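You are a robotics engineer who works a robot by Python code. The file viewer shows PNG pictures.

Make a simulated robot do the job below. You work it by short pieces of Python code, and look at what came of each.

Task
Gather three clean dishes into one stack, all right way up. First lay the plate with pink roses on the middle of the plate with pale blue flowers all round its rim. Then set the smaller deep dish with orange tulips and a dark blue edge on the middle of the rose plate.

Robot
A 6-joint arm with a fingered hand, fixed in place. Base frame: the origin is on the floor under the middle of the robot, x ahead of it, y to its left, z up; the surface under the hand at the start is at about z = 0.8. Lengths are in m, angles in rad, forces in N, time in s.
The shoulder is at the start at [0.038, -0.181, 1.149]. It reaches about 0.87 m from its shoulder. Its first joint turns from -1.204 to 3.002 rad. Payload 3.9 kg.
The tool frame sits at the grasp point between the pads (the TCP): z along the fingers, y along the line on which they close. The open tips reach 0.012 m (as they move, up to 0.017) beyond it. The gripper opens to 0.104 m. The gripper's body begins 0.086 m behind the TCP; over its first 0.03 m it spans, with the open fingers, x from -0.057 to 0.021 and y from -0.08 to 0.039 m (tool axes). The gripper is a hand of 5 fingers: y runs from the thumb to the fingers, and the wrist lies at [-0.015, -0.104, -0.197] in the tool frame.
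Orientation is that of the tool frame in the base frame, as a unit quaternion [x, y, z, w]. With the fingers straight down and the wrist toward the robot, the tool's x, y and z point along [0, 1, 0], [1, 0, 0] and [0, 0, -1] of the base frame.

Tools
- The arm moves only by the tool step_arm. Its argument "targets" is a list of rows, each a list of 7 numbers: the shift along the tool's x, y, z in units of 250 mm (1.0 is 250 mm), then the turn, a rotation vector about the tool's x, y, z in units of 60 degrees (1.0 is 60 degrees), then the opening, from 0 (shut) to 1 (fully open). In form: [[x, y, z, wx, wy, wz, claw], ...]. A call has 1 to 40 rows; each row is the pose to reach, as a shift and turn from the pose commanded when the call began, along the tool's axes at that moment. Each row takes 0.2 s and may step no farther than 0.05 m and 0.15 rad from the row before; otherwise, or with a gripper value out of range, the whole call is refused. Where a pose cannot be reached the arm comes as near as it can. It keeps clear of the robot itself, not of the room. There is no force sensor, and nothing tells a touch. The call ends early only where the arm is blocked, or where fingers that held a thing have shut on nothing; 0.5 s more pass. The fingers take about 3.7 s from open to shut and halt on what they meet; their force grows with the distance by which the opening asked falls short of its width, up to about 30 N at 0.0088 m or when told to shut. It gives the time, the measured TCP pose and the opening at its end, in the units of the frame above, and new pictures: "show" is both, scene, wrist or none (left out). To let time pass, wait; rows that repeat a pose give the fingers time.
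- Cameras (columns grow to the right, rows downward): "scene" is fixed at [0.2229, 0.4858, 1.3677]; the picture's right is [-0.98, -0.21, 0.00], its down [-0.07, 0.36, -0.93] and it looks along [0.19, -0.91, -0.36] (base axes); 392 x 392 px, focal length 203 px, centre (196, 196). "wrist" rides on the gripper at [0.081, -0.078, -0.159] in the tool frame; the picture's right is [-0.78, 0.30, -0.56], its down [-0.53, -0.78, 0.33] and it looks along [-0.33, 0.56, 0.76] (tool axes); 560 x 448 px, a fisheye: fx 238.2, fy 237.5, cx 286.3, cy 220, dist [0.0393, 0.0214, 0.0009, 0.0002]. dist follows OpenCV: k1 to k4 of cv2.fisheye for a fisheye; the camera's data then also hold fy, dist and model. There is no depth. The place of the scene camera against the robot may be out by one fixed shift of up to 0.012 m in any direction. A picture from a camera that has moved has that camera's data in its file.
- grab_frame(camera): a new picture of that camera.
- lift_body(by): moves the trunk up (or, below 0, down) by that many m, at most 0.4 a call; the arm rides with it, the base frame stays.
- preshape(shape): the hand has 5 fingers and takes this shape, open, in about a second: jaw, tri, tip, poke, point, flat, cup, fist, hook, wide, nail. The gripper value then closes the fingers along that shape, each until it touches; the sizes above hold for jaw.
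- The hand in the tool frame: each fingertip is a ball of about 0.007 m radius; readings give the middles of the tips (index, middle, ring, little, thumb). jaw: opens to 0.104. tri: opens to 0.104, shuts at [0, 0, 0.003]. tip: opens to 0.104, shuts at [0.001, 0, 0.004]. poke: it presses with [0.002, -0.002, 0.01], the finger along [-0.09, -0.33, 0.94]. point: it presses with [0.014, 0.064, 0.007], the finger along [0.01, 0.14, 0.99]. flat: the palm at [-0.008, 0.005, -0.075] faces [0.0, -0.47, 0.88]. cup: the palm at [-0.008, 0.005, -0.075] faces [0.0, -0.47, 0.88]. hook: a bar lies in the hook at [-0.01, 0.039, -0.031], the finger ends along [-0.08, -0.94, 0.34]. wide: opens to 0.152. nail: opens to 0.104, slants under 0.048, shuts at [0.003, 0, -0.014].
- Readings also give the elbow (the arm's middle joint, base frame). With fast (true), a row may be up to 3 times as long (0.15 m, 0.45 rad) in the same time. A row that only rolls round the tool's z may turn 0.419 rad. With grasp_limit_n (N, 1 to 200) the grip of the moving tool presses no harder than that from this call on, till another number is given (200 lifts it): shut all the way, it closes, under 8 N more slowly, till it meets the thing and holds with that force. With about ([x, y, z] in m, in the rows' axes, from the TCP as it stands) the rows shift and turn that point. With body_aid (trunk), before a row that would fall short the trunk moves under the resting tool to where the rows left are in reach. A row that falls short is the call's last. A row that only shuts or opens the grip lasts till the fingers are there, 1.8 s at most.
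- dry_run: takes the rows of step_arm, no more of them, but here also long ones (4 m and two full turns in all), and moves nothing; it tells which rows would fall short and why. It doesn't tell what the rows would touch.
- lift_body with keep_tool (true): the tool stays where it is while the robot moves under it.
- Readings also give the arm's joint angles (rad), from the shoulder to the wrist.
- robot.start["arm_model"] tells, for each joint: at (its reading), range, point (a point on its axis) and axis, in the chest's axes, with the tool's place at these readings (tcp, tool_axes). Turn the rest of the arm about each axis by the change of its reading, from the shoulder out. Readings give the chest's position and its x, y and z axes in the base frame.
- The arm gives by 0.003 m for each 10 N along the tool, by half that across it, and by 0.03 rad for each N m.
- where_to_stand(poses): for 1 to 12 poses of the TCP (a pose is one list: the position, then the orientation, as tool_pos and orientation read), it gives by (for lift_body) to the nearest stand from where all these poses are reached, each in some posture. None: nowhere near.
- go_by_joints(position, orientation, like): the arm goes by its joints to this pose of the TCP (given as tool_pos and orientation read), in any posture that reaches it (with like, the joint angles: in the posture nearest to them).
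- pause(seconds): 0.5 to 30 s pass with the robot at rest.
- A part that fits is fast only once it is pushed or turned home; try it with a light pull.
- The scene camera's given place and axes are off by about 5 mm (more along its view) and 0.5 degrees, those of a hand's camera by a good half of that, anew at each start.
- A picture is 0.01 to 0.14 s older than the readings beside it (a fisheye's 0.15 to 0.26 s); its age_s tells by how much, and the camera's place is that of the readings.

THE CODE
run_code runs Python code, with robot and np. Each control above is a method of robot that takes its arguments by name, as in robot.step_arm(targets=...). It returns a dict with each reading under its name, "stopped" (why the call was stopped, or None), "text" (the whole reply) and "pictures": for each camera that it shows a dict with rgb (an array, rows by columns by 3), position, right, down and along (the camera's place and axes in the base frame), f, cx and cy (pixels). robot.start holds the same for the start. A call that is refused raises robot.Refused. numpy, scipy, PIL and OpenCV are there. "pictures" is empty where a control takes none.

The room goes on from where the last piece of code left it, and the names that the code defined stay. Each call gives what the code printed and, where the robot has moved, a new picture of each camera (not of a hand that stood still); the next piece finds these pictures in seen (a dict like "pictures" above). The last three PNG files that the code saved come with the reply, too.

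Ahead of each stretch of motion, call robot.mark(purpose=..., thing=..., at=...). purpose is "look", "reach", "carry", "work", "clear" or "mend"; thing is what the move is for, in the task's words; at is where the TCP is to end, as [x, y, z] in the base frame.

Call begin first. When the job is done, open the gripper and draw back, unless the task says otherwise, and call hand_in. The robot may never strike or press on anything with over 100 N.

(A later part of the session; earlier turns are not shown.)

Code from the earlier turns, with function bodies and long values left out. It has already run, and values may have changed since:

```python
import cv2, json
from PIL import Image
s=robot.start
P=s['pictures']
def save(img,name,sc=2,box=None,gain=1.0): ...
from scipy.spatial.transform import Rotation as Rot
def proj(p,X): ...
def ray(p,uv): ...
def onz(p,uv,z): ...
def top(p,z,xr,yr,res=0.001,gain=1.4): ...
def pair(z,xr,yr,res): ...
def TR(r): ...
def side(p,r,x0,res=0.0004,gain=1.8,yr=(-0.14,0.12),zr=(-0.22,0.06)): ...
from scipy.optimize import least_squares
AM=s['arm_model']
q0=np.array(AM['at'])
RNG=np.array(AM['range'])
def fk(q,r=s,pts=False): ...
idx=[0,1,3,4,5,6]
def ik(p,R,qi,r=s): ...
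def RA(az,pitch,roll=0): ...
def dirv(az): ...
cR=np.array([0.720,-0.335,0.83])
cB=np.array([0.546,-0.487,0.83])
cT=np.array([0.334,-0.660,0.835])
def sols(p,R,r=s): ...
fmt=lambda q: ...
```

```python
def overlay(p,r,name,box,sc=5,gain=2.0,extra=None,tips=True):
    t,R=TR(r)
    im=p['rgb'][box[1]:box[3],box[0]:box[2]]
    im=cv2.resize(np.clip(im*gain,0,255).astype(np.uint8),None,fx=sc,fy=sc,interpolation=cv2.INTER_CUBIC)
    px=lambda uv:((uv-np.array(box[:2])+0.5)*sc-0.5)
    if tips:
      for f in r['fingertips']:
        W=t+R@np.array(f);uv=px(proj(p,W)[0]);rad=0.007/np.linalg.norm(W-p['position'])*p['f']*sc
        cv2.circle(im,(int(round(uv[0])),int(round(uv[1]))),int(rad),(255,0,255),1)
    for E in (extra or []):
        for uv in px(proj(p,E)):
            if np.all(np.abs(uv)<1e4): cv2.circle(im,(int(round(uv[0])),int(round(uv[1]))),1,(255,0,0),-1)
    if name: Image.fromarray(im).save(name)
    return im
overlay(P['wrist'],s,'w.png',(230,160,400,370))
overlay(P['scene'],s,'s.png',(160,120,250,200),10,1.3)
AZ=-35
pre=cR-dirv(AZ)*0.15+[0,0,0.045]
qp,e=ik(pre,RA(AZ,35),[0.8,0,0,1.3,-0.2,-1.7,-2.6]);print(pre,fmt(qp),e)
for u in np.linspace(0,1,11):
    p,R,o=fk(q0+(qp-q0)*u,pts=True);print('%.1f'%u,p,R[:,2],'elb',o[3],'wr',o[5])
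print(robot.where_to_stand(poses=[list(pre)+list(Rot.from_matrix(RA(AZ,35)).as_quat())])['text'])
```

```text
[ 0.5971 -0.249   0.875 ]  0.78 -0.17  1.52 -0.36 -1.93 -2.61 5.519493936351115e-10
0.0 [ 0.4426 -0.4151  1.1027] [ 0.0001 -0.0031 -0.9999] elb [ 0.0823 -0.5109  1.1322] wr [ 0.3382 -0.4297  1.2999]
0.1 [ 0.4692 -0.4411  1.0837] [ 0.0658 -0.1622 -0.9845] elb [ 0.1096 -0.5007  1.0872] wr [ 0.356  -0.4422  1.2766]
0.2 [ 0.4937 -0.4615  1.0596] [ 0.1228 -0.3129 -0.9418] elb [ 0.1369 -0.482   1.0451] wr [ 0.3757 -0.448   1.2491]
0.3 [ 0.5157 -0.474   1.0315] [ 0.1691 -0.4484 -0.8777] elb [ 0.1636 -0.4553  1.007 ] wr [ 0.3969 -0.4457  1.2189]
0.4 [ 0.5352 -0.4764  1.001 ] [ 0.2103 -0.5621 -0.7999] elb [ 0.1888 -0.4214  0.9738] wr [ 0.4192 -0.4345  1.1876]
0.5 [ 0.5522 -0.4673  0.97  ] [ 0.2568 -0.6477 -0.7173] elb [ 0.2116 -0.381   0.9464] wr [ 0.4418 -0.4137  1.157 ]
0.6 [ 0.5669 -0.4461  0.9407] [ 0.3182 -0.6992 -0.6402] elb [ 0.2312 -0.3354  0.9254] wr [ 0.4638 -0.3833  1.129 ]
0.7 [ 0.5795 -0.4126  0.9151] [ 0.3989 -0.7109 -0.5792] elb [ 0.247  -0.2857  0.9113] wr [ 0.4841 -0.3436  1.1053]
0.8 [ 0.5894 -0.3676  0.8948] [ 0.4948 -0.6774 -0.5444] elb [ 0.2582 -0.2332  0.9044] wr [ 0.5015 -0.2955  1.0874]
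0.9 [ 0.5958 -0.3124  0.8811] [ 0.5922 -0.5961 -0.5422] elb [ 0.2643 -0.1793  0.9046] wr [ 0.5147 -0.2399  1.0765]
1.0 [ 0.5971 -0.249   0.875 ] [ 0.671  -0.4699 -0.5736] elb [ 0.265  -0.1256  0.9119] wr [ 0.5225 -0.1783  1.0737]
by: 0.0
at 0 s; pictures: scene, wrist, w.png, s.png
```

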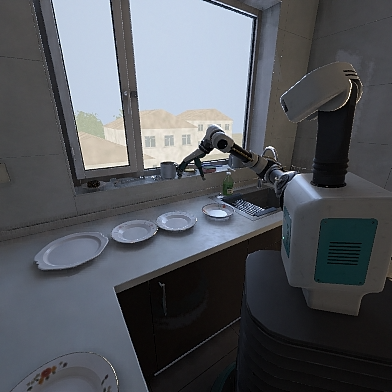

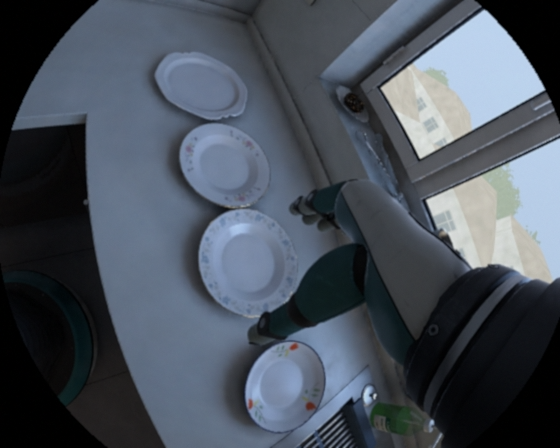

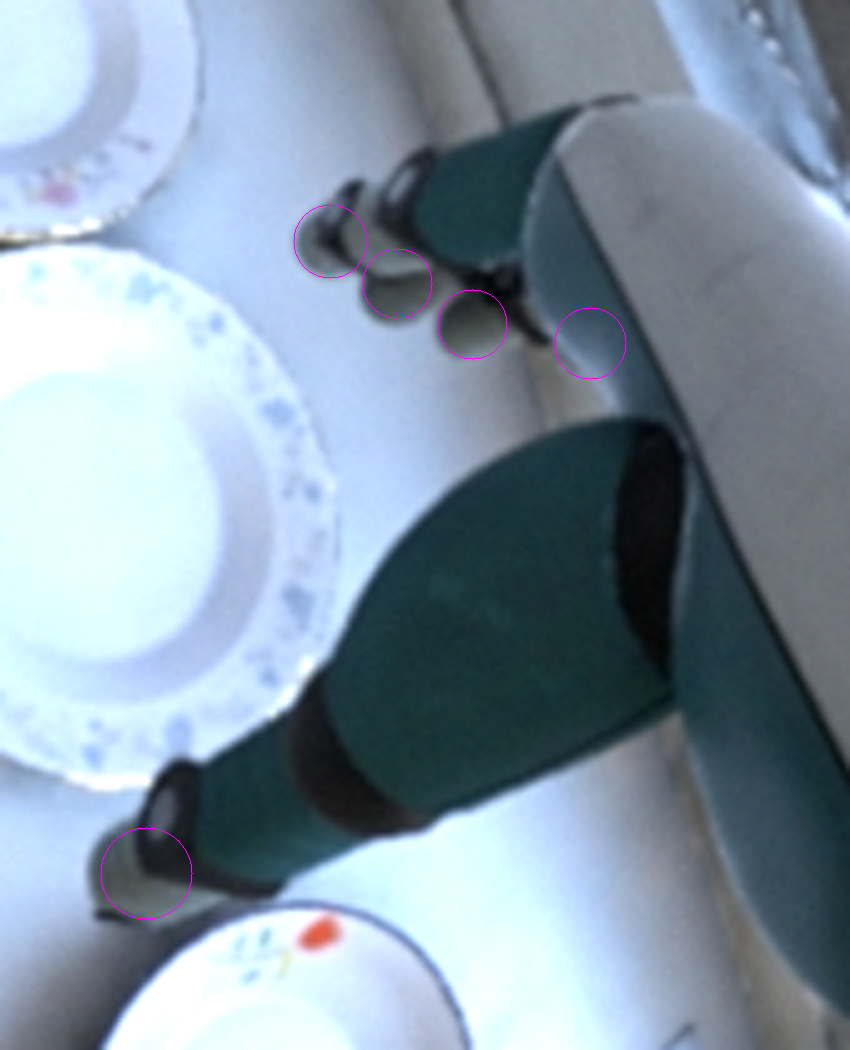

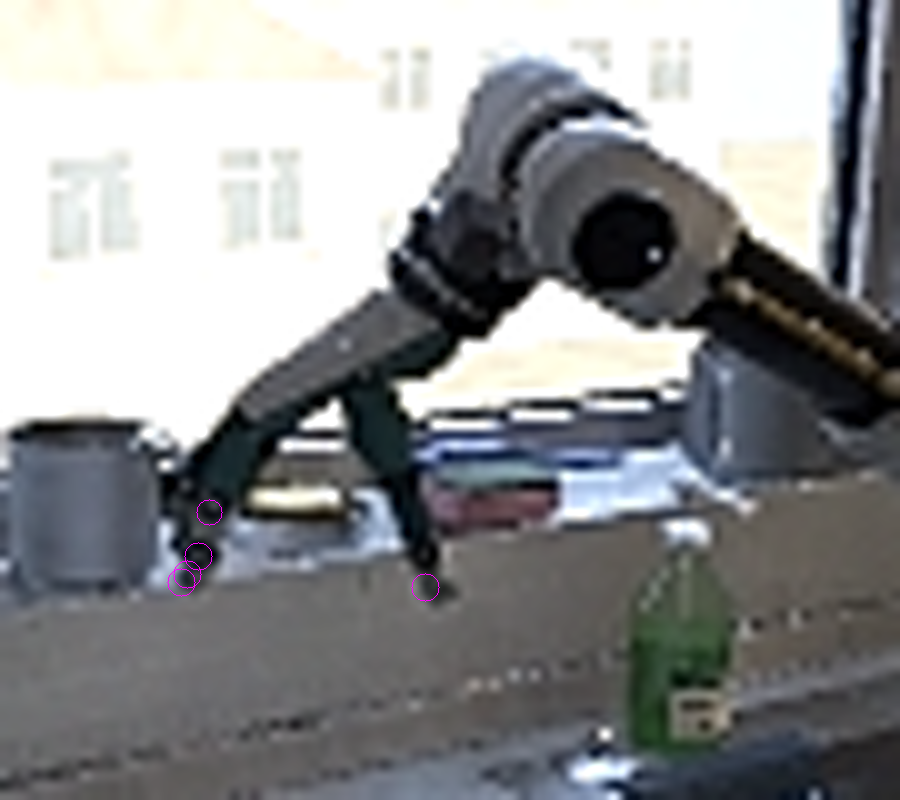

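```python
cmd=[np.array(s['tool_pos']),Rot.from_quat(s['orientation']).as_matrix()]
last=s
def rows_of(path):
    p0,R0=cmd;rows=[];prev=np.zeros(3)
    for p,R,c in path:
        rv=Rot.from_matrix(R0.T@R).as_rotvec();n=np.linalg.norm(rv)
        if n>1e-6:
            alt=rv*(1-2*np.pi/n)
            if np.linalg.norm(alt-prev)<np.linalg.norm(rv-prev): rv=alt
        prev=rv
        rows.append([float(v) for v in np.r_[R0.T@(p-p0)/0.25,rv/np.radians(60),c]])
    return rows
def check(path,show=True):
    q=np.array(last['joint angles']);pp,RR=cmd
    for i,(p,R,c) in enumerate(path):
        q,e=ik(p,R,q,last)
        if show: print(i,p,'d %.3f r %.3f'%(np.linalg.norm(p-pp),Rot.from_matrix(RR.T@R).magnitude()),'c %.2f'%c,fmt(q),'err %.4f'%e)
        pp,RR=p,R
    print(robot.dry_run(targets=rows_of(path))['text'])
def go(path,**kw):
    global last
    r=robot.step_arm(targets=rows_of(path),show='both',**kw)
    last=r;print(r['text']);print('stopped',r['stopped'])
    t,R=TR(r);p,Rc,c=path[-1]
    print('err',t-p,np.degrees(Rot.from_matrix(Rc.T@R).as_rotvec()))
    cmd[0],cmd[1]=p.copy(),Rc.copy()
    return r
def ease(n,a=0.2):
    t=(np.arange(n)+0.5)/n;v=np.minimum(1,np.minimum(t,1-t)/a);return np.cumsum(v)/v.sum()
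AZ=-25
Rp=RA(AZ,35)
pre=cR-dirv(AZ)*0.145+Rp[:,0]*0.008+[0,0,0.04]
qp,e=ik(pre,Rp,[0.8,0,0,1.3,-0.2,-1.7,-2.6])
R00=cmd[1]@fk(q0)[1].T
path=[]
for u in ease(26,0.15):
    p,R=fk(q0+(qp-q0)*u)
    pl=cmd[0]+(pre-cmd[0])*u
    path.append((pl+[0,0,0.03*np.sin(np.pi*u)],R,1-0.7*min(1,u*1.2)))
check(path)
```

```text
0 [ 0.4445 -0.4179  1.0989] d 0.001 r 0.019 c 1.00  0.57  1.53  2.12  1.44 -1.43  0.54 err 0.0003
1 [ 0.447  -0.4155  1.0966] d 0.004 r 0.048 c 0.98  0.62  1.43  2.13  1.37 -1.53  0.49 err 0.0000
2 [ 0.4511 -0.4115  1.0926] d 0.007 r 0.080 c 0.96  0.67  1.32  2.15  1.29 -1.62  0.41 err 0.0000
3 [ 0.4568 -0.4059  1.087 ] d 0.010 r 0.110 c 0.92  0.70  1.20  2.17  1.20 -1.71  0.30 err 0.0000
4 [ 0.4632 -0.3997  1.0806] d 0.011 r 0.120 c 0.88  0.73  1.08  2.18  1.10 -1.80  0.17 err 0.0000
5 [ 0.4696 -0.3935  1.0739] d 0.011 r 0.119 c 0.85  0.76  0.96  2.19  0.99 -1.88  0.02 err 0.0000
6 [ 0.476  -0.3872  1.0669] d 0.011 r 0.117 c 0.81  0.78  0.84  2.20  0.88 -1.96 -0.14 err 0.0000
7 [ 0.4824 -0.381   1.0595] d 0.012 r 0.117 c 0.77  0.78  0.74  2.20  0.77 -2.01 -0.30 err 0.0013
8 [ 0.4888 -0.3748  1.0517] d 0.012 r 0.117 c 0.73  0.76  0.68  2.21  0.71 -2.01 -0.44 err 0.0057
9 [ 0.4952 -0.3685  1.0433] d 0.012 r 0.117 c 0.69  0.75  0.62  2.21  0.64 -2.01 -0.59 err 0.0101
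10 [ 0.5016 -0.3623  1.0344] d 0.013 r 0.118 c 0.66  0.73  0.55  2.20  0.56 -2.01 -0.75 err 0.0141
11 [ 0.5081 -0.3561  1.0249] d 0.013 r 0.119 c 0.62  0.72  0.47  2.18  0.46 -2.01 -0.92 err 0.0175
12 [ 0.5145 -0.3498  1.0149] d 0.013 r 0.121 c 0.58  0.72  0.36  2.15  0.30 -2.01 -1.13 err 0.0194
13 [ 0.5209 -0.3436  1.0042] d 0.014 r 0.123 c 0.54  0.73  0.22  2.10  0.11 -2.01 -1.37 err 0.0187
14 [ 0.5273 -0.3374  0.9929] d 0.014 r 0.125 c 0.50  0.73  0.14  2.05  0.00 -2.01 -1.54 err 0.0161
15 [ 0.5337 -0.3311  0.981 ] d 0.015 r 0.128 c 0.47  0.73  0.09  2.01 -0.06 -2.01 -1.70 err 0.0130
16 [ 0.5401 -0.3249  0.9686] d 0.015 r 0.130 c 0.43  0.73  0.05  1.97 -0.10 -2.01 -1.84 err 0.0099
17 [ 0.5465 -0.3187  0.9556] d 0.016 r 0.133 c 0.39  0.73  0.03  1.93 -0.13 -2.01 -1.97 err 0.0069
18 [ 0.5529 -0.3124  0.9422] d 0.016 r 0.136 c 0.35  0.72  0.01  1.89 -0.15 -2.01 -2.10 err 0.0042
19 [ 0.5593 -0.3062  0.9284] d 0.016 r 0.139 c 0.31  0.72 -0.01  1.85 -0.16 -2.01 -2.24 err 0.0016
20 [ 0.5657 -0.3     0.9143] d 0.017 r 0.142 c 0.30  0.72 -0.02  1.80 -0.17 -2.00 -2.37 err 0.0000
21 [ 0.5721 -0.2938  0.8999] d 0.017 r 0.145 c 0.30  0.71 -0.04  1.75 -0.18 -1.99 -2.50 err 0.0000
22 [ 0.5778 -0.2882  0.8869] d 0.015 r 0.133 c 0.30  0.71 -0.05  1.71 -0.19 -1.98 -2.62 err 0.0000
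23 [ 0.5819 -0.2842  0.8775] d 0.011 r 0.096 c 0.30  0.71 -0.05  1.68 -0.20 -1.97 -2.71 err 0.0000
24 [ 0.5844 -0.2818  0.8719] d 0.007 r 0.058 c 0.30  0.71 -0.05  1.66 -0.20 -1.97 -2.77 err 0.0000
25 [ 0.5852 -0.281   0.87  ] d 0.002 r 0.020 c 0.30  0.71 -0.05  1.65 -0.20 -1.96 -2.78 err 0.0000
would fall short: row 9, 10, 11, 12, 13, 14, 15, 16, 17, 18, 19, 20, 21, 22, 23, 24, 25, 26 (row 9: joint 5 at its end (1 is at the shoulder); short by 0.012 m and 0.122 rad; another posture of the arm reaches the last pose; with body_aid the robot looks for a place from which the rows are in reach)
fingertips at the last pose, as now bent (base frame): [[0.555, -0.273, 0.823], [0.562, -0.258, 0.822], [0.567, -0.241, 0.824], [0.56, -0.221, 0.836], [0.617, -0.295, 0.92]]
at 0 s; pictures: scene, wrist
```

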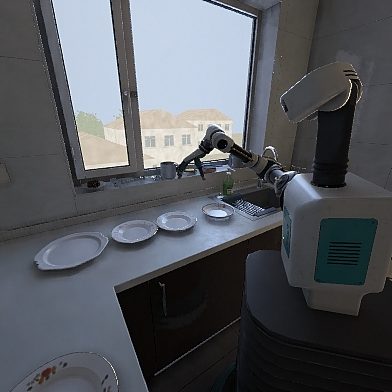

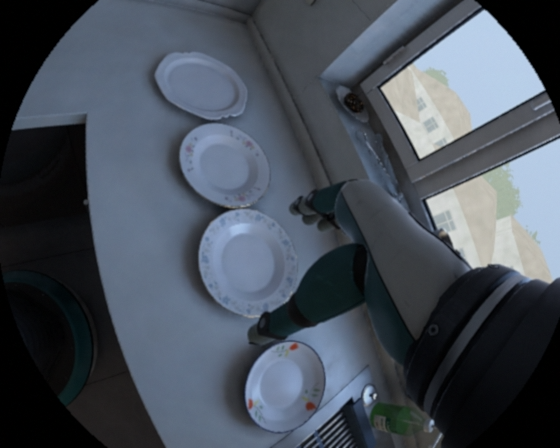

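```python
Rp=RA(AZ,30)
pre=cR-dirv(AZ)*0.14+Rp[:,0]*0.008+[0,0,0.035]
qp,e=ik(pre,Rp,[0.8,0,0,1.3,-0.2,-1.7,-2.6])
off0=cmd[0]-fk(q0)[0]
path=[]
for u in ease(26,0.15):
    p,R=fk(q0+(qp-q0)*u)
    pl=cmd[0]+(pre-cmd[0])*u
    path.append((0.7*(p+off0*(1-u))+0.3*pl,R,1-0.74*min(1,u*1.3)))
check(path)
```

```text
0 [ 0.4449 -0.4194  1.0985] d 0.002 r 0.019 c 0.99  0.57  1.53  2.12  1.44 -1.43  0.53 err 0.0005
1 [ 0.4487 -0.4214  1.0949] d 0.006 r 0.049 c 0.98  0.55  1.53  2.12  1.42 -1.42  0.49 err 0.0002
2 [ 0.4549 -0.4247  1.0886] d 0.009 r 0.081 c 0.95  0.58  1.44  2.12  1.35 -1.47  0.40 err 0.0000
3 [ 0.4634 -0.4289  1.0796] d 0.013 r 0.112 c 0.91  0.60  1.35  2.11  1.26 -1.52  0.27 err 0.0000
4 [ 0.4729 -0.4331  1.0692] d 0.015 r 0.122 c 0.87  0.61  1.26  2.10  1.18 -1.56  0.13 err 0.0000
5 [ 0.4821 -0.4365  1.0584] d 0.015 r 0.120 c 0.82  0.62  1.17  2.10  1.09 -1.59 -0.02 err 0.0000
6 [ 0.4911 -0.4391  1.0472] d 0.015 r 0.119 c 0.78  0.62  1.09  2.09  1.01 -1.63 -0.17 err 0.0000
7 [ 0.4997 -0.4407  1.0358] d 0.014 r 0.118 c 0.74  0.62  1.01  2.08  0.92 -1.66 -0.32 err 0.0000
8 [ 0.5081 -0.4413  1.0242] d 0.014 r 0.118 c 0.69  0.63  0.92  2.06  0.84 -1.69 -0.47 err 0.0000
9 [ 0.5161 -0.4406  1.0124] d 0.014 r 0.118 c 0.65  0.63  0.84  2.05  0.75 -1.71 -0.63 err 0.0000
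10 [ 0.5239 -0.4387  1.0005] d 0.014 r 0.118 c 0.61  0.63  0.76  2.03  0.67 -1.74 -0.78 err 0.0000
11 [ 0.5312 -0.4355  0.9885] d 0.014 r 0.119 c 0.56  0.64  0.69  2.01  0.59 -1.76 -0.94 err 0.0000
12 [ 0.5383 -0.4308  0.9766] d 0.015 r 0.121 c 0.52  0.64  0.61  1.99  0.50 -1.77 -1.10 err 0.0000
13 [ 0.545  -0.4247  0.9647] d 0.015 r 0.123 c 0.48  0.64  0.54  1.96  0.42 -1.79 -1.26 err 0.0000
14 [ 0.5513 -0.4171  0.953 ] d 0.015 r 0.125 c 0.43  0.64  0.47  1.94  0.34 -1.80 -1.42 err 0.0000
15 [ 0.5574 -0.408   0.9416] d 0.016 r 0.127 c 0.39  0.64  0.40  1.91  0.27 -1.81 -1.58 err 0.0000
16 [ 0.5631 -0.3974  0.9304] d 0.016 r 0.130 c 0.34  0.64  0.33  1.88  0.20 -1.81 -1.73 err 0.0000
17 [ 0.5684 -0.3853  0.9196] d 0.017 r 0.132 c 0.30  0.65  0.27  1.85  0.13 -1.82 -1.89 err 0.0000
18 [ 0.5733 -0.3717  0.9091] d 0.018 r 0.135 c 0.26  0.65  0.21  1.83  0.06 -1.82 -2.04 err 0.0000
19 [ 0.5778 -0.3567  0.8992] d 0.019 r 0.138 c 0.26  0.65  0.15  1.80 -0.01 -1.83 -2.19 err 0.0000
20 [ 0.5817 -0.3404  0.8898] d 0.019 r 0.141 c 0.26  0.65  0.09  1.77 -0.07 -1.83 -2.34 err 0.0000
21 [ 0.5851 -0.3228  0.8809] d 0.020 r 0.144 c 0.26  0.65  0.04  1.74 -0.13 -1.84 -2.49 err 0.0000
22 [ 0.5875 -0.3059  0.8736] d 0.019 r 0.132 c 0.26  0.66 -0.01  1.71 -0.18 -1.85 -2.62 err 0.0000
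23 [ 0.5889 -0.2934  0.8687] d 0.014 r 0.096 c 0.26  0.66 -0.04  1.69 -0.22 -1.85 -2.72 err 0.0000
24 [ 0.5895 -0.2857  0.8659] d 0.008 r 0.058 c 0.26  0.66 -0.06  1.68 -0.24 -1.86 -2.77 err 0.0000
25 [ 0.5897 -0.2831  0.865 ] d 0.003 r 0.019 c 0.26  0.66 -0.07  1.68 -0.25 -1.86 -2.79 err 0.0000
every row is in reach
fingertips at the last pose, as now bent (base frame): [[0.564, -0.277, 0.816], [0.571, -0.262, 0.814], [0.575, -0.245, 0.816], [0.568, -0.225, 0.827], [0.618, -0.296, 0.918]]
at 0 s; pictures: scene, wrist
```

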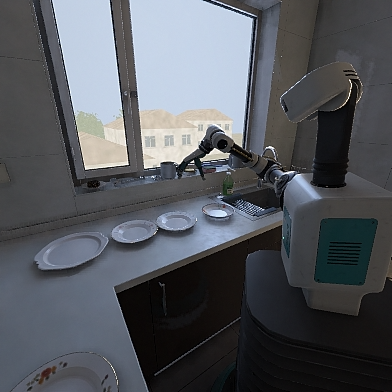

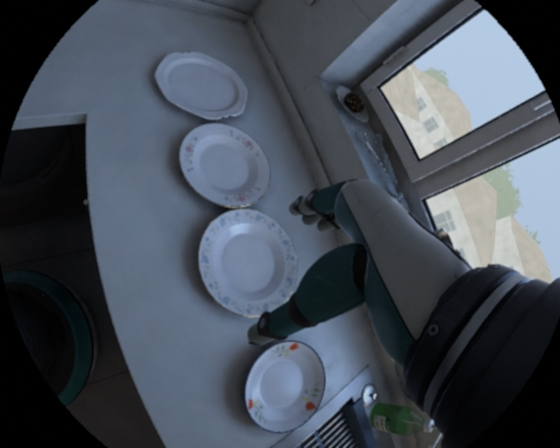

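```python
robot.mark(purpose='reach',thing='plate with pink roses',at=[float(v) for v in cR-dirv(AZ)*0.09])
r1=go(path)
P1=r1['pictures']
def circ(c,r,n=90,R=np.eye(3)):
    a=np.linspace(0,2*np.pi,n,endpoint=False);return c+r*np.c_[np.cos(a),np.sin(a),0*a]@R.T
P1={k:robot.grab_frame(camera=k)['pictures'][k] for k in('wrist','scene')}
overlay(P1['wrist'],r1,'w.png',(100,100,420,448),3,1.6,[circ(cR,0.111),circ(cB,0.112)])
overlay(P1['scene'],r1,'s.png',(90,150,230,280),7,1.5)
```

```text
t: 6.2
tool_pos: [0.5901, -0.2808, 0.8684]
orientation: [-0.463, 0.731, -0.423, 0.269]
width: 0.0269
shape: jaw
fingertips: [[0.0065, 0.0198, 0.0033], [-0.0116, 0.0218, 0.0041], [-0.0269, 0.0212, 0.0003], [-0.0436, 0.0234, -0.0121], [0.0003, -0.0205, 0.0022]]
joint angles: [0.661, -0.082, 0.0, 1.693, -0.262, -1.869, -2.796]
elbow: [0.2381, -0.1556, 0.8855]
joints allow a turn about the tool's z of: [2.443, -0.175]
trunk travel left (down, up): [-0.257, 0.2]
chest position: [0.001, -0.0021, 1.1516]
chest axes: [[0.9941, 0.0002, -0.1081], [0.0, 1.0, 0.0018], [0.1081, -0.0018, 0.9941]]
stopped None
err [0.0004 0.0023 0.0034] [0.17   0.1706 0.2026]
at 6 s; pictures: scene, wrist, w.png, s.png
```

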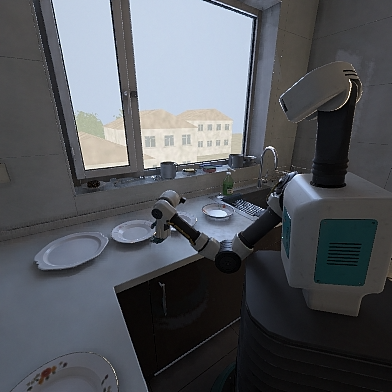

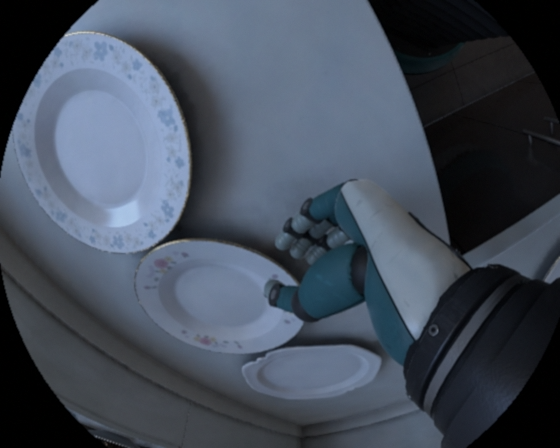

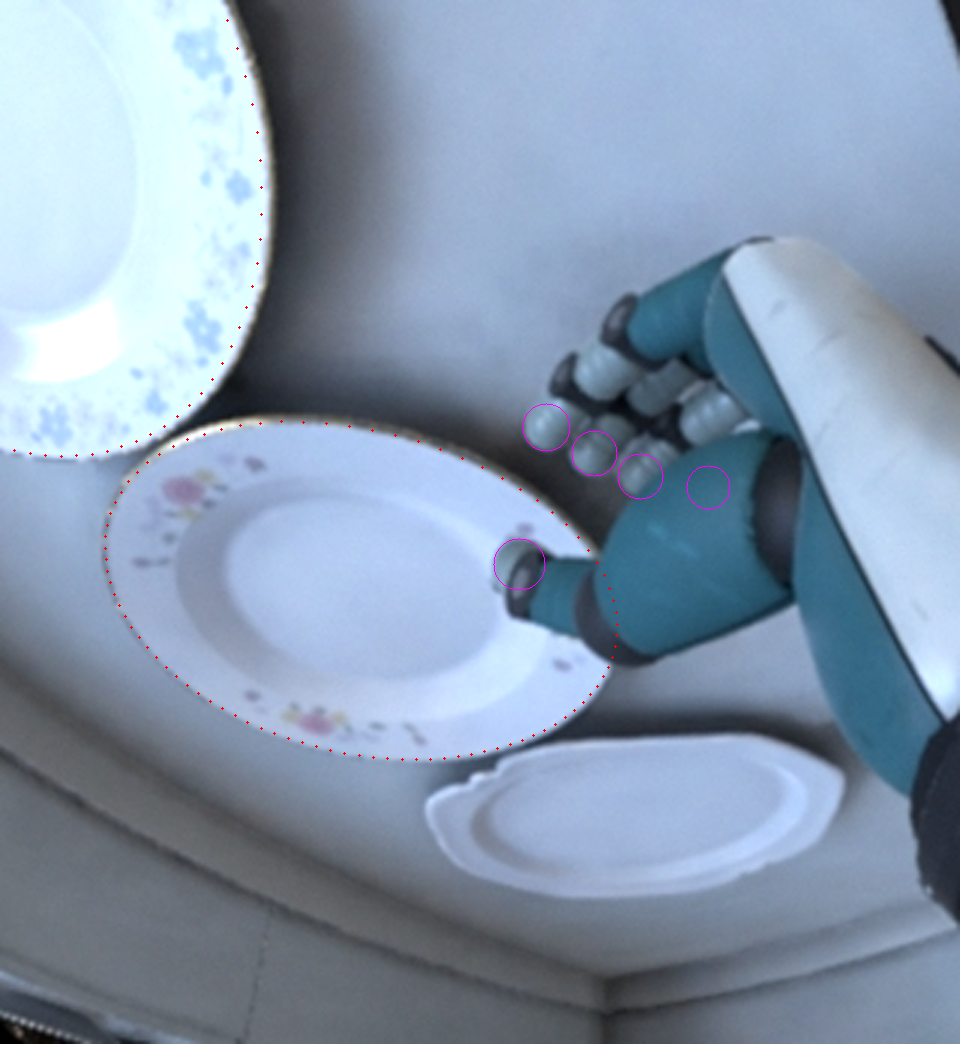

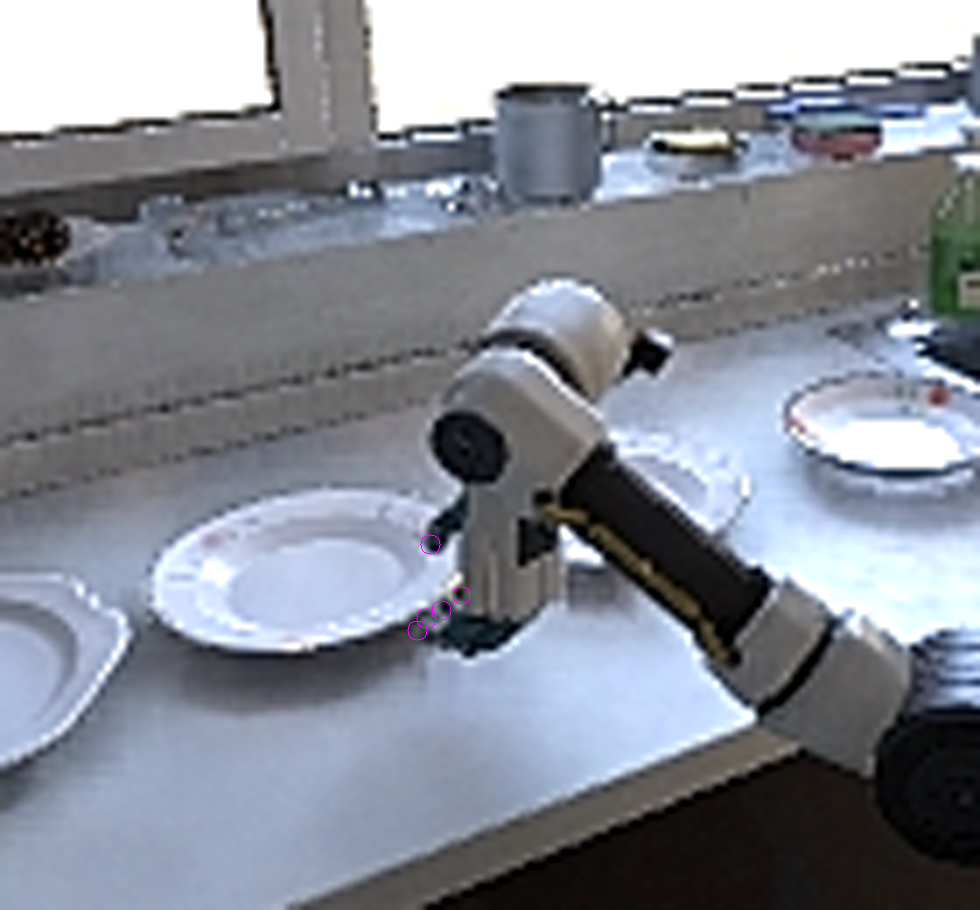

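```python
from scipy.ndimage import map_coordinates,gaussian_filter
cmd[0]=np.array(r1['tool_pos'])
a=top(P['wrist'],0.83,(0.40,0.87),(-0.64,-0.19),0.0006,1.4);b=top(P1['wrist'],0.83,(0.40,0.87),(-0.64,-0.19),0.0006,1.3)
Image.fromarray(np.hstack([a,b])).save('a.png')
# counter edge
def edge_pts(p,X,n,half=0.02,sign=0):
    g=gaussian_filter(p['rgb'].astype(float).mean(2),0.6);out=[]
    ts=np.linspace(-half,half,161)
    for x,nn in zip(X,n):
        uv=proj(p,x+ts[:,None]*nn)
        if uv.min()<2 or uv[:,0].max()>g.shape[1]-3 or uv[:,1].max()>g.shape[0]-3: continue
        v=map_coordinates(g,[uv[:,1],uv[:,0]],order=3);d=np.gradient(v)
        k=np.argmax(np.abs(d) if sign==0 else sign*d);out.append(uv[k])
    return np.array(out)
nn=np.array([1,-1,0])/2**.5
for nm,p,tr in(('w0',P['wrist'],(0.08,0.55)),('w1',P1['wrist'],(0.05,0.35)),('s',P['scene'],(0.08,0.5))):
    X=np.array([[0.632-t/2**.5,-t/2**.5,0.8] for t in np.linspace(*tr,15)])
    uv=edge_pts(p,X,[nn]*15,0.012,1)
    for z in(0.79,0.80,0.81):
        W=onz(p,uv,z);al=(0.632-W[:,0]-W[:,1])/2**.5;co=np.polyfit(al-0.25,W@nn,1);print(nm,z,co,np.std(W@nn-np.polyval(co,al-0.25)))
overlay(P1['wrist'],r1,'w.png',(250,170,370,330),8,1.8)
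```

```text
w0 0.79 [0.0003 0.4436] 0.0022895449469371642
w0 0.8 [0.0003 0.4448] 0.002240675257568179
w0 0.81 [0.0003 0.4459] 0.0021918055681991746
w1 0.79 [0.0053 0.4394] 0.001932332172543011
w1 0.8 [0.0053 0.4443] 0.0018462211131605134
w1 0.81 [0.0053 0.4491] 0.0017601100537780294
s 0.79 [-0.0137  0.4557] 0.00040790663099200776
s 0.8 [-0.0137  0.4445] 0.00040084575803040173
s 0.81 [-0.0137  0.4333] 0.00039378488506880616
at 6 s; pictures: a.png, w.png
```

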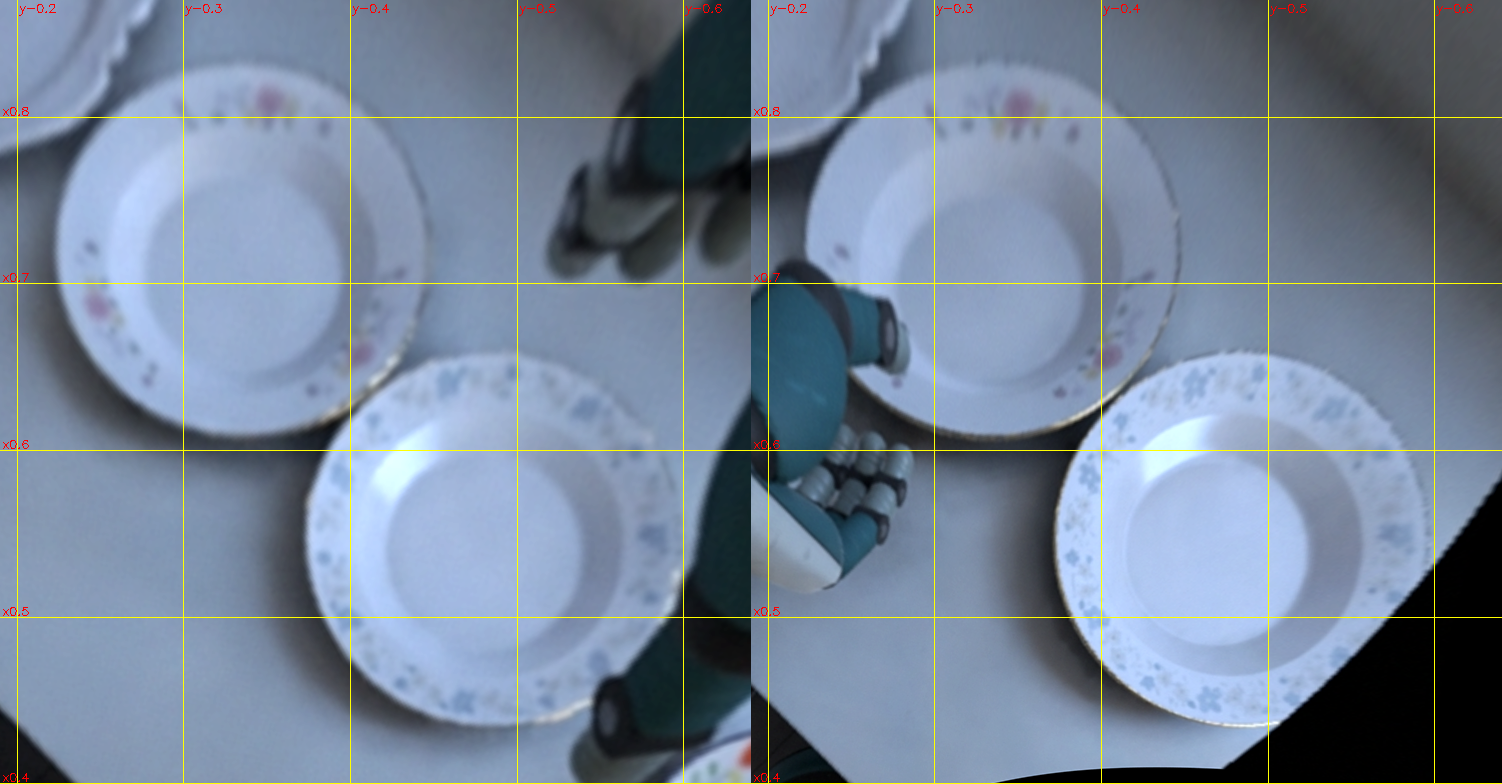

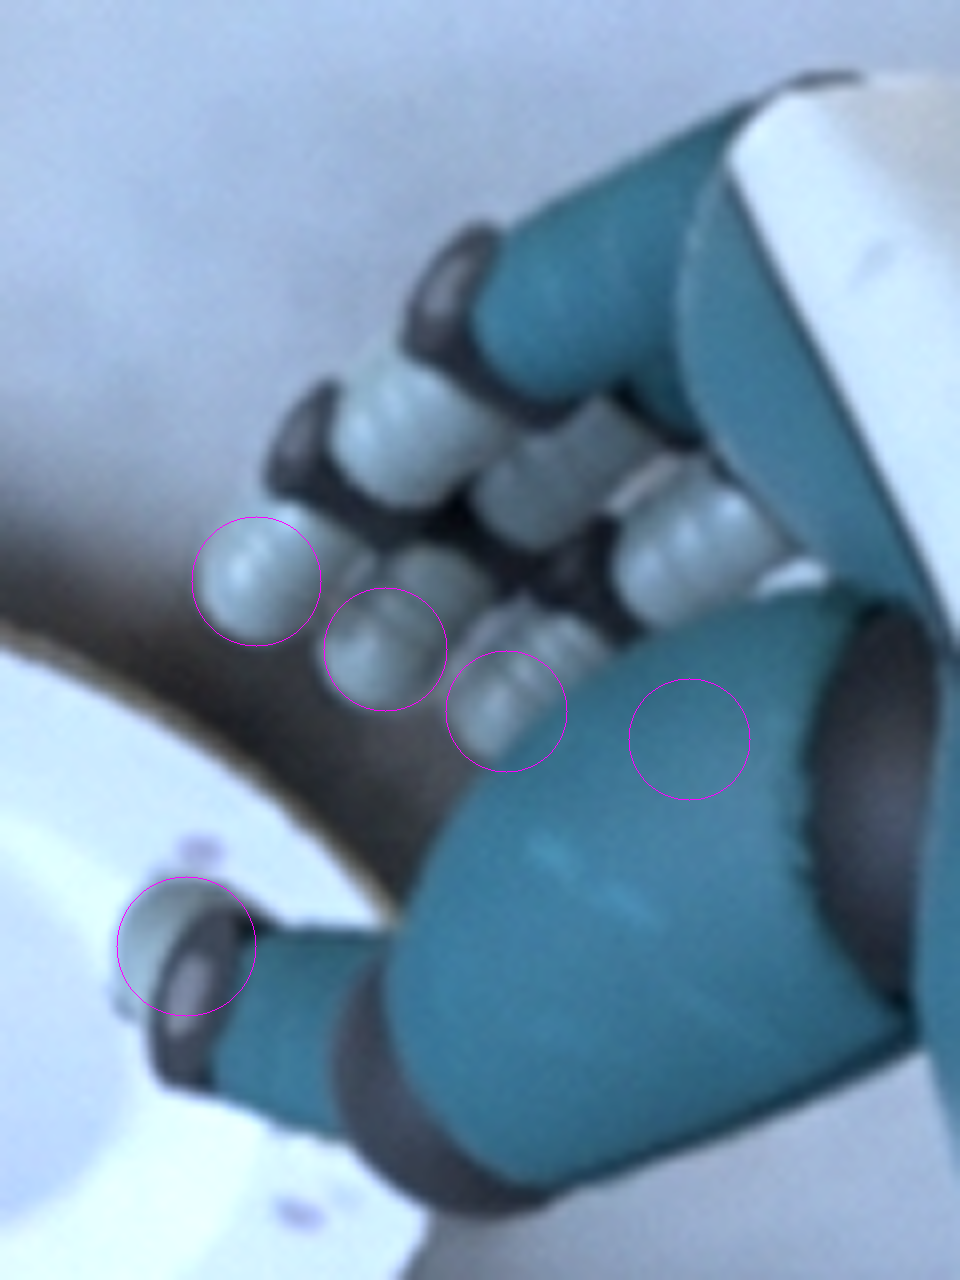

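```python
def ontoolx(p,r,uv,x):
    t,R=TR(r);d=R.T@ray(p,uv)[0];o=R.T@(p['position']-t);return o+d*(x-o[0])/d[0]
for dx in(-0.002,0,0.002):
    a=ontoolx(P1['wrist'],r1,(305.8,205.2),0.018+dx);b=ontoolx(P1['wrist'],r1,(287.1,225.2),0.015+dx);c=np.array(r1['fingertips'][0])
    print('now PIP',a,'DIP',b,np.linalg.norm((a-b)[1:]),np.linalg.norm((c-b)[1:]))
    a=ontoolx(P['wrist'],s,(310.3,196.5),0.018+dx);b=ontoolx(P['wrist'],s,(297.2,201.5),0.015+dx);c=np.array(s['fingertips'][0])
    print('open PIP',a,'DIP',b,np.linalg.norm((a-b)[1:]),np.linalg.norm((c-b)[1:]))
    print('thumb IP',ontoolx(P1['wrist'],r1,(272.9,293.3),0.009+dx))
# profile circles from two top views (px in a.png)
def tv(px,py,second): return np.array([0.87-py*0.0006,-0.19-(px-(751 if second else 0))*0.0006,0.83])
def tri(A,da,B,db):
    t=np.linalg.lstsq(np.c_[da,-db],B-A,rcond=None)[0];return (A+t[0]*da+B+t[1]*db)/2,np.linalg.norm(A+t[0]*da-B-t[1]*db)
o0=P['wrist']['position'];o1=P1['wrist']['position'];print(o1)
for nm,u,v in(('blue floor',(486,552),(1217,553)),('blue well',(492,543),(1232,545)),('rose floor',(244,276),(990,291)),('rose flower',(269,101),(1018,104)),('rose flower2',(360,353),(1108,355))):
    print(nm,tri(o0,tv(*u,0)-o0,o1,tv(*v,1)-o1))
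```

```text
now PIP [ 0.016   0.0358 -0.035 ] DIP [ 0.013   0.0288 -0.0093] 0.026667866431545627 0.015498269594474414
open PIP [ 0.016   0.0429 -0.0362] DIP [ 0.013   0.0537 -0.0103] 0.027989384192444774 0.01406895926539289
thumb IP [ 0.007  -0.0298 -0.0141]
now PIP [ 0.018   0.0323 -0.0388] DIP [ 0.015   0.0258 -0.0137] 0.026012000098584814 0.017997241099428418
open PIP [ 0.018   0.0393 -0.0399] DIP [ 0.015   0.0499 -0.0146] 0.027386200978064736 0.01947919258227361
thumb IP [ 0.009  -0.0311 -0.0181]
now PIP [ 0.02    0.0289 -0.0427] DIP [ 0.017   0.0227 -0.0181] 0.02535757316405763 0.02156933046478883
open PIP [ 0.02    0.0356 -0.0436] DIP [ 0.017  0.046 -0.019] 0.02678329824967981 0.025051222895967493
thumb IP [ 0.011  -0.0323 -0.022 ]
[ 0.4644 -0.3119  1.0144]
blue floor (array([ 0.5477, -0.4892,  0.8071]), np.float64(0.0006214398666472532))
blue well (array([ 0.5484, -0.4891,  0.8186]), np.float64(0.0009970329882568632))
rose floor (array([ 0.7204, -0.336 ,  0.8099]), np.float64(0.0006492379371453657))
rose flower (array([ 0.8123, -0.3511,  0.8274]), np.float64(0.0007873862817241325))
rose flower2 (array([ 0.6615, -0.4066,  0.8255]), np.float64(0.00046242904708755693))
at 6 s; pictures: none, as the robot has not moved
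```

```python
zz=lambda a,b:(250+(a+.5)/8-.5,170+(b+.5)/8-.5)
for nm,x,pts in(('index',0.009,[(257,581),(345,490),(395,450),(450,395),(505,345)]),('middle',-0.010,[(385,650),(450,580),(480,545),(525,500),(620,430)]),('ring',-0.027,[(507,711),(565,650),(610,605),(675,570),(730,515)])):
    print(nm,[ontoolx(P1['wrist'],r1,zz(*p),x)[1:] for p in pts])
Image.fromarray(np.hstack([side(P1['wrist'],r1,x,0.0003,1.6,(-0.06,0.08),(-0.1,0.04)) for x in(0.008,-0.010,-0.027)])).save('a.png')
```

```text
index [array([ 0.0165, -0.0023]), array([ 0.0237, -0.0144]), array([ 0.0259, -0.0219]), array([ 0.0298, -0.029 ]), array([ 0.0328, -0.0362])]
middle [array([0.02  , 0.0013]), array([ 0.0265, -0.0075]), array([ 0.0298, -0.0113]), array([ 0.0336, -0.0174]), array([ 0.0375, -0.031 ])]
ring [array([0.0212, 0.0003]), array([ 0.0272, -0.0075]), array([ 0.0314, -0.0136]), array([ 0.0329, -0.0235]), array([ 0.0376, -0.0305])]
at 6 s; pictures: a.png
```

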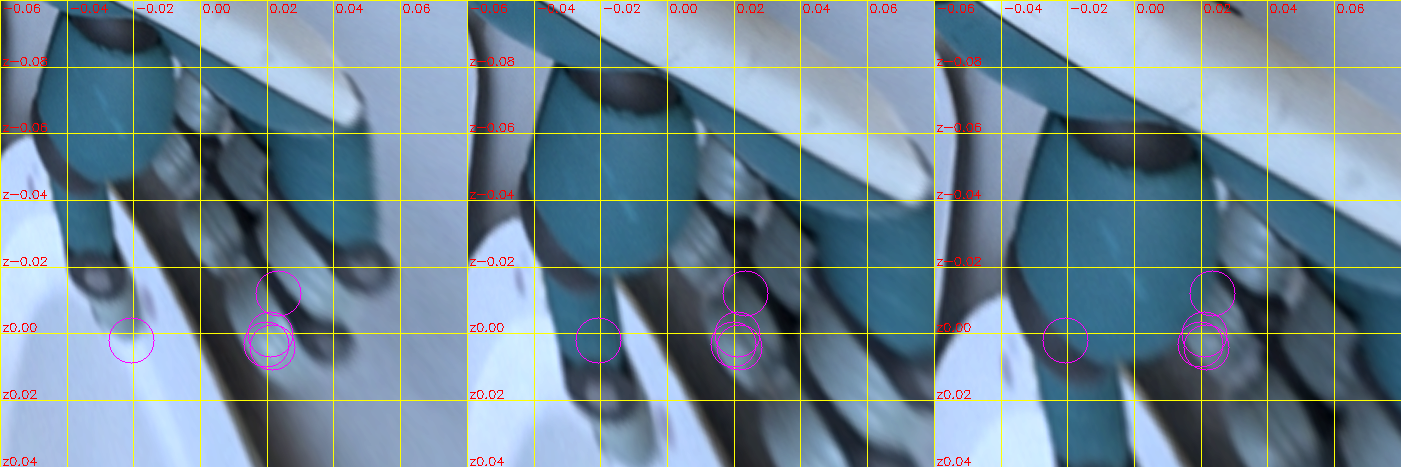

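```python
cR=np.array([0.7204,-0.3358,0.83]);cB=np.array([0.5475,-0.4880,0.83])
def bez(Ps,u):
    Ps=[np.array(p,float) for p in Ps]
    while len(Ps)>1: Ps=[a*(1-u)+b*u for a,b in zip(Ps[:-1],Ps[1:])]
    return Ps[0]
XO=0.007
def pose_f(c,az,pit,rf,zf,yf):
    R=RA(az,pit);F=np.array([c[0],c[1],zf])-dirv(az)*rf
    return F-R@np.array([-XO,yf,0.004]),R
F=cmd[0]+cmd[1]@np.array([-XO,0.021,0.004]);rf0=(cR-F)@dirv(AZ);print(F,rf0)
d0=cmd[0]-pose_f(cR,AZ,30,rf0,F[2],0.021)[0]
path=[]
for u in ease(9,0.3):
    rf,zf,pit=bez([(rf0,F[2],30),(0.136,0.8115,27),(0.128,0.8115,27),(0.115,0.8115,27),(0.091,0.8115,27)],u)
    p,R=pose_f(cR,AZ,pit,rf,zf,0.021);path.append((p+d0*(1-u),R,0.26));print(rf,zf)
check(path)
robot.mark(purpose='reach',thing='plate with pink roses',at=[float(v) for v in path[-1][0]])
r2=go(path)
def shots(): return {k:robot.grab_frame(camera=k)['pictures'][k] for k in('wrist','scene')}
P2=shots()
overlay(P2['wrist'],r2,'w.png',(100,130,420,400),4,1.5,[circ(cR,0.112),circ(cB,0.113)])
overlay(P2['scene'],r2,'s.png',(90,170,230,280),7,1.5)
```

```text
[ 0.5867 -0.2715  0.8482] 0.14837134872543742
0.14694589679571193 0.844105823821126
0.1428830251706122 0.8338239280754188
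0.136498252258933 0.8223229338966094
0.12949305880624867 0.8156248067258502
0.12161769817895345 0.812653965463362
0.1121460708017388 0.8116760811559085
0.1013642575240004 0.8115068704124238
0.09375119236411844 0.8115000268375485
0.091 0.8115
0 [ 0.5913 -0.2814  0.8643] d 0.004 r 0.006 c 0.26  0.66 -0.07  1.68 -0.24 -1.85 -2.79 err 0.0000
1 [ 0.5946 -0.2831  0.8541] d 0.011 r 0.015 c 0.26  0.64 -0.07  1.66 -0.24 -1.80 -2.79 err 0.0000
2 [ 0.6    -0.2859  0.8428] d 0.013 r 0.016 c 0.26  0.63 -0.06  1.63 -0.24 -1.75 -2.78 err 0.0000
3 [ 0.606  -0.2891  0.8361] d 0.010 r 0.010 c 0.26  0.63 -0.05  1.60 -0.24 -1.71 -2.77 err 0.0000
4 [ 0.613  -0.2926  0.8332] d 0.008 r 0.004 c 0.26  0.64 -0.04  1.57 -0.23 -1.69 -2.76 err 0.0000
5 [ 0.6214 -0.2968  0.8322] d 0.009 r 0.001 c 0.26  0.66 -0.03  1.53 -0.21 -1.67 -2.76 err 0.0000
6 [ 0.6311 -0.3016  0.832 ] d 0.011 r 0.000 c 0.26  0.68 -0.02  1.49 -0.20 -1.65 -2.76 err 0.0000
7 [ 0.6379 -0.305   0.832 ] d 0.008 r 0.000 c 0.26  0.70 -0.01  1.45 -0.19 -1.63 -2.75 err 0.0000
8 [ 0.6404 -0.3062  0.832 ] d 0.003 r 0.000 c 0.26  0.71 -0.00  1.44 -0.19 -1.63 -2.75 err 0.0000
every row is in reach
fingertips at the last pose, as now bent (base frame): [[0.633, -0.311, 0.812], [0.64, -0.296, 0.811], [0.643, -0.28, 0.812], [0.639, -0.26, 0.816], [0.651, -0.313, 0.849]]
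t: 8.3
tool_pos: [0.6395, -0.3067, 0.8345]
orientation: [-0.458, 0.724, -0.435, 0.278]
width: 0.0264
shape: jaw
fingertips: [[0.0057, 0.0214, 0.004], [-0.0121, 0.0185, 0.004], [-0.0269, 0.0212, 0.0003], [-0.0436, 0.0234, -0.0121], [0.0003, -0.0205, 0.0022]]
joint angles: [0.723, -0.005, 0.0, 1.44, -0.185, -1.651, -2.751]
elbow: [0.2553, -0.1808, 0.8949]
joints allow a turn about the tool's z of: [2.269, -0.349]
trunk travel left (down, up): [-0.257, 0.2]
chest position: [-0.001, -0.0022, 1.1508]
chest axes: [[0.9943, 0.0001, -0.1064], [0.0, 1.0, 0.0011], [0.1064, -0.0011, 0.9943]]
stopped None
err [-0.0009 -0.0005  0.0025] [-0.8539  0.0915  0.311 ]
at 8 s; pictures: scene, wrist, w.png, s.png
```

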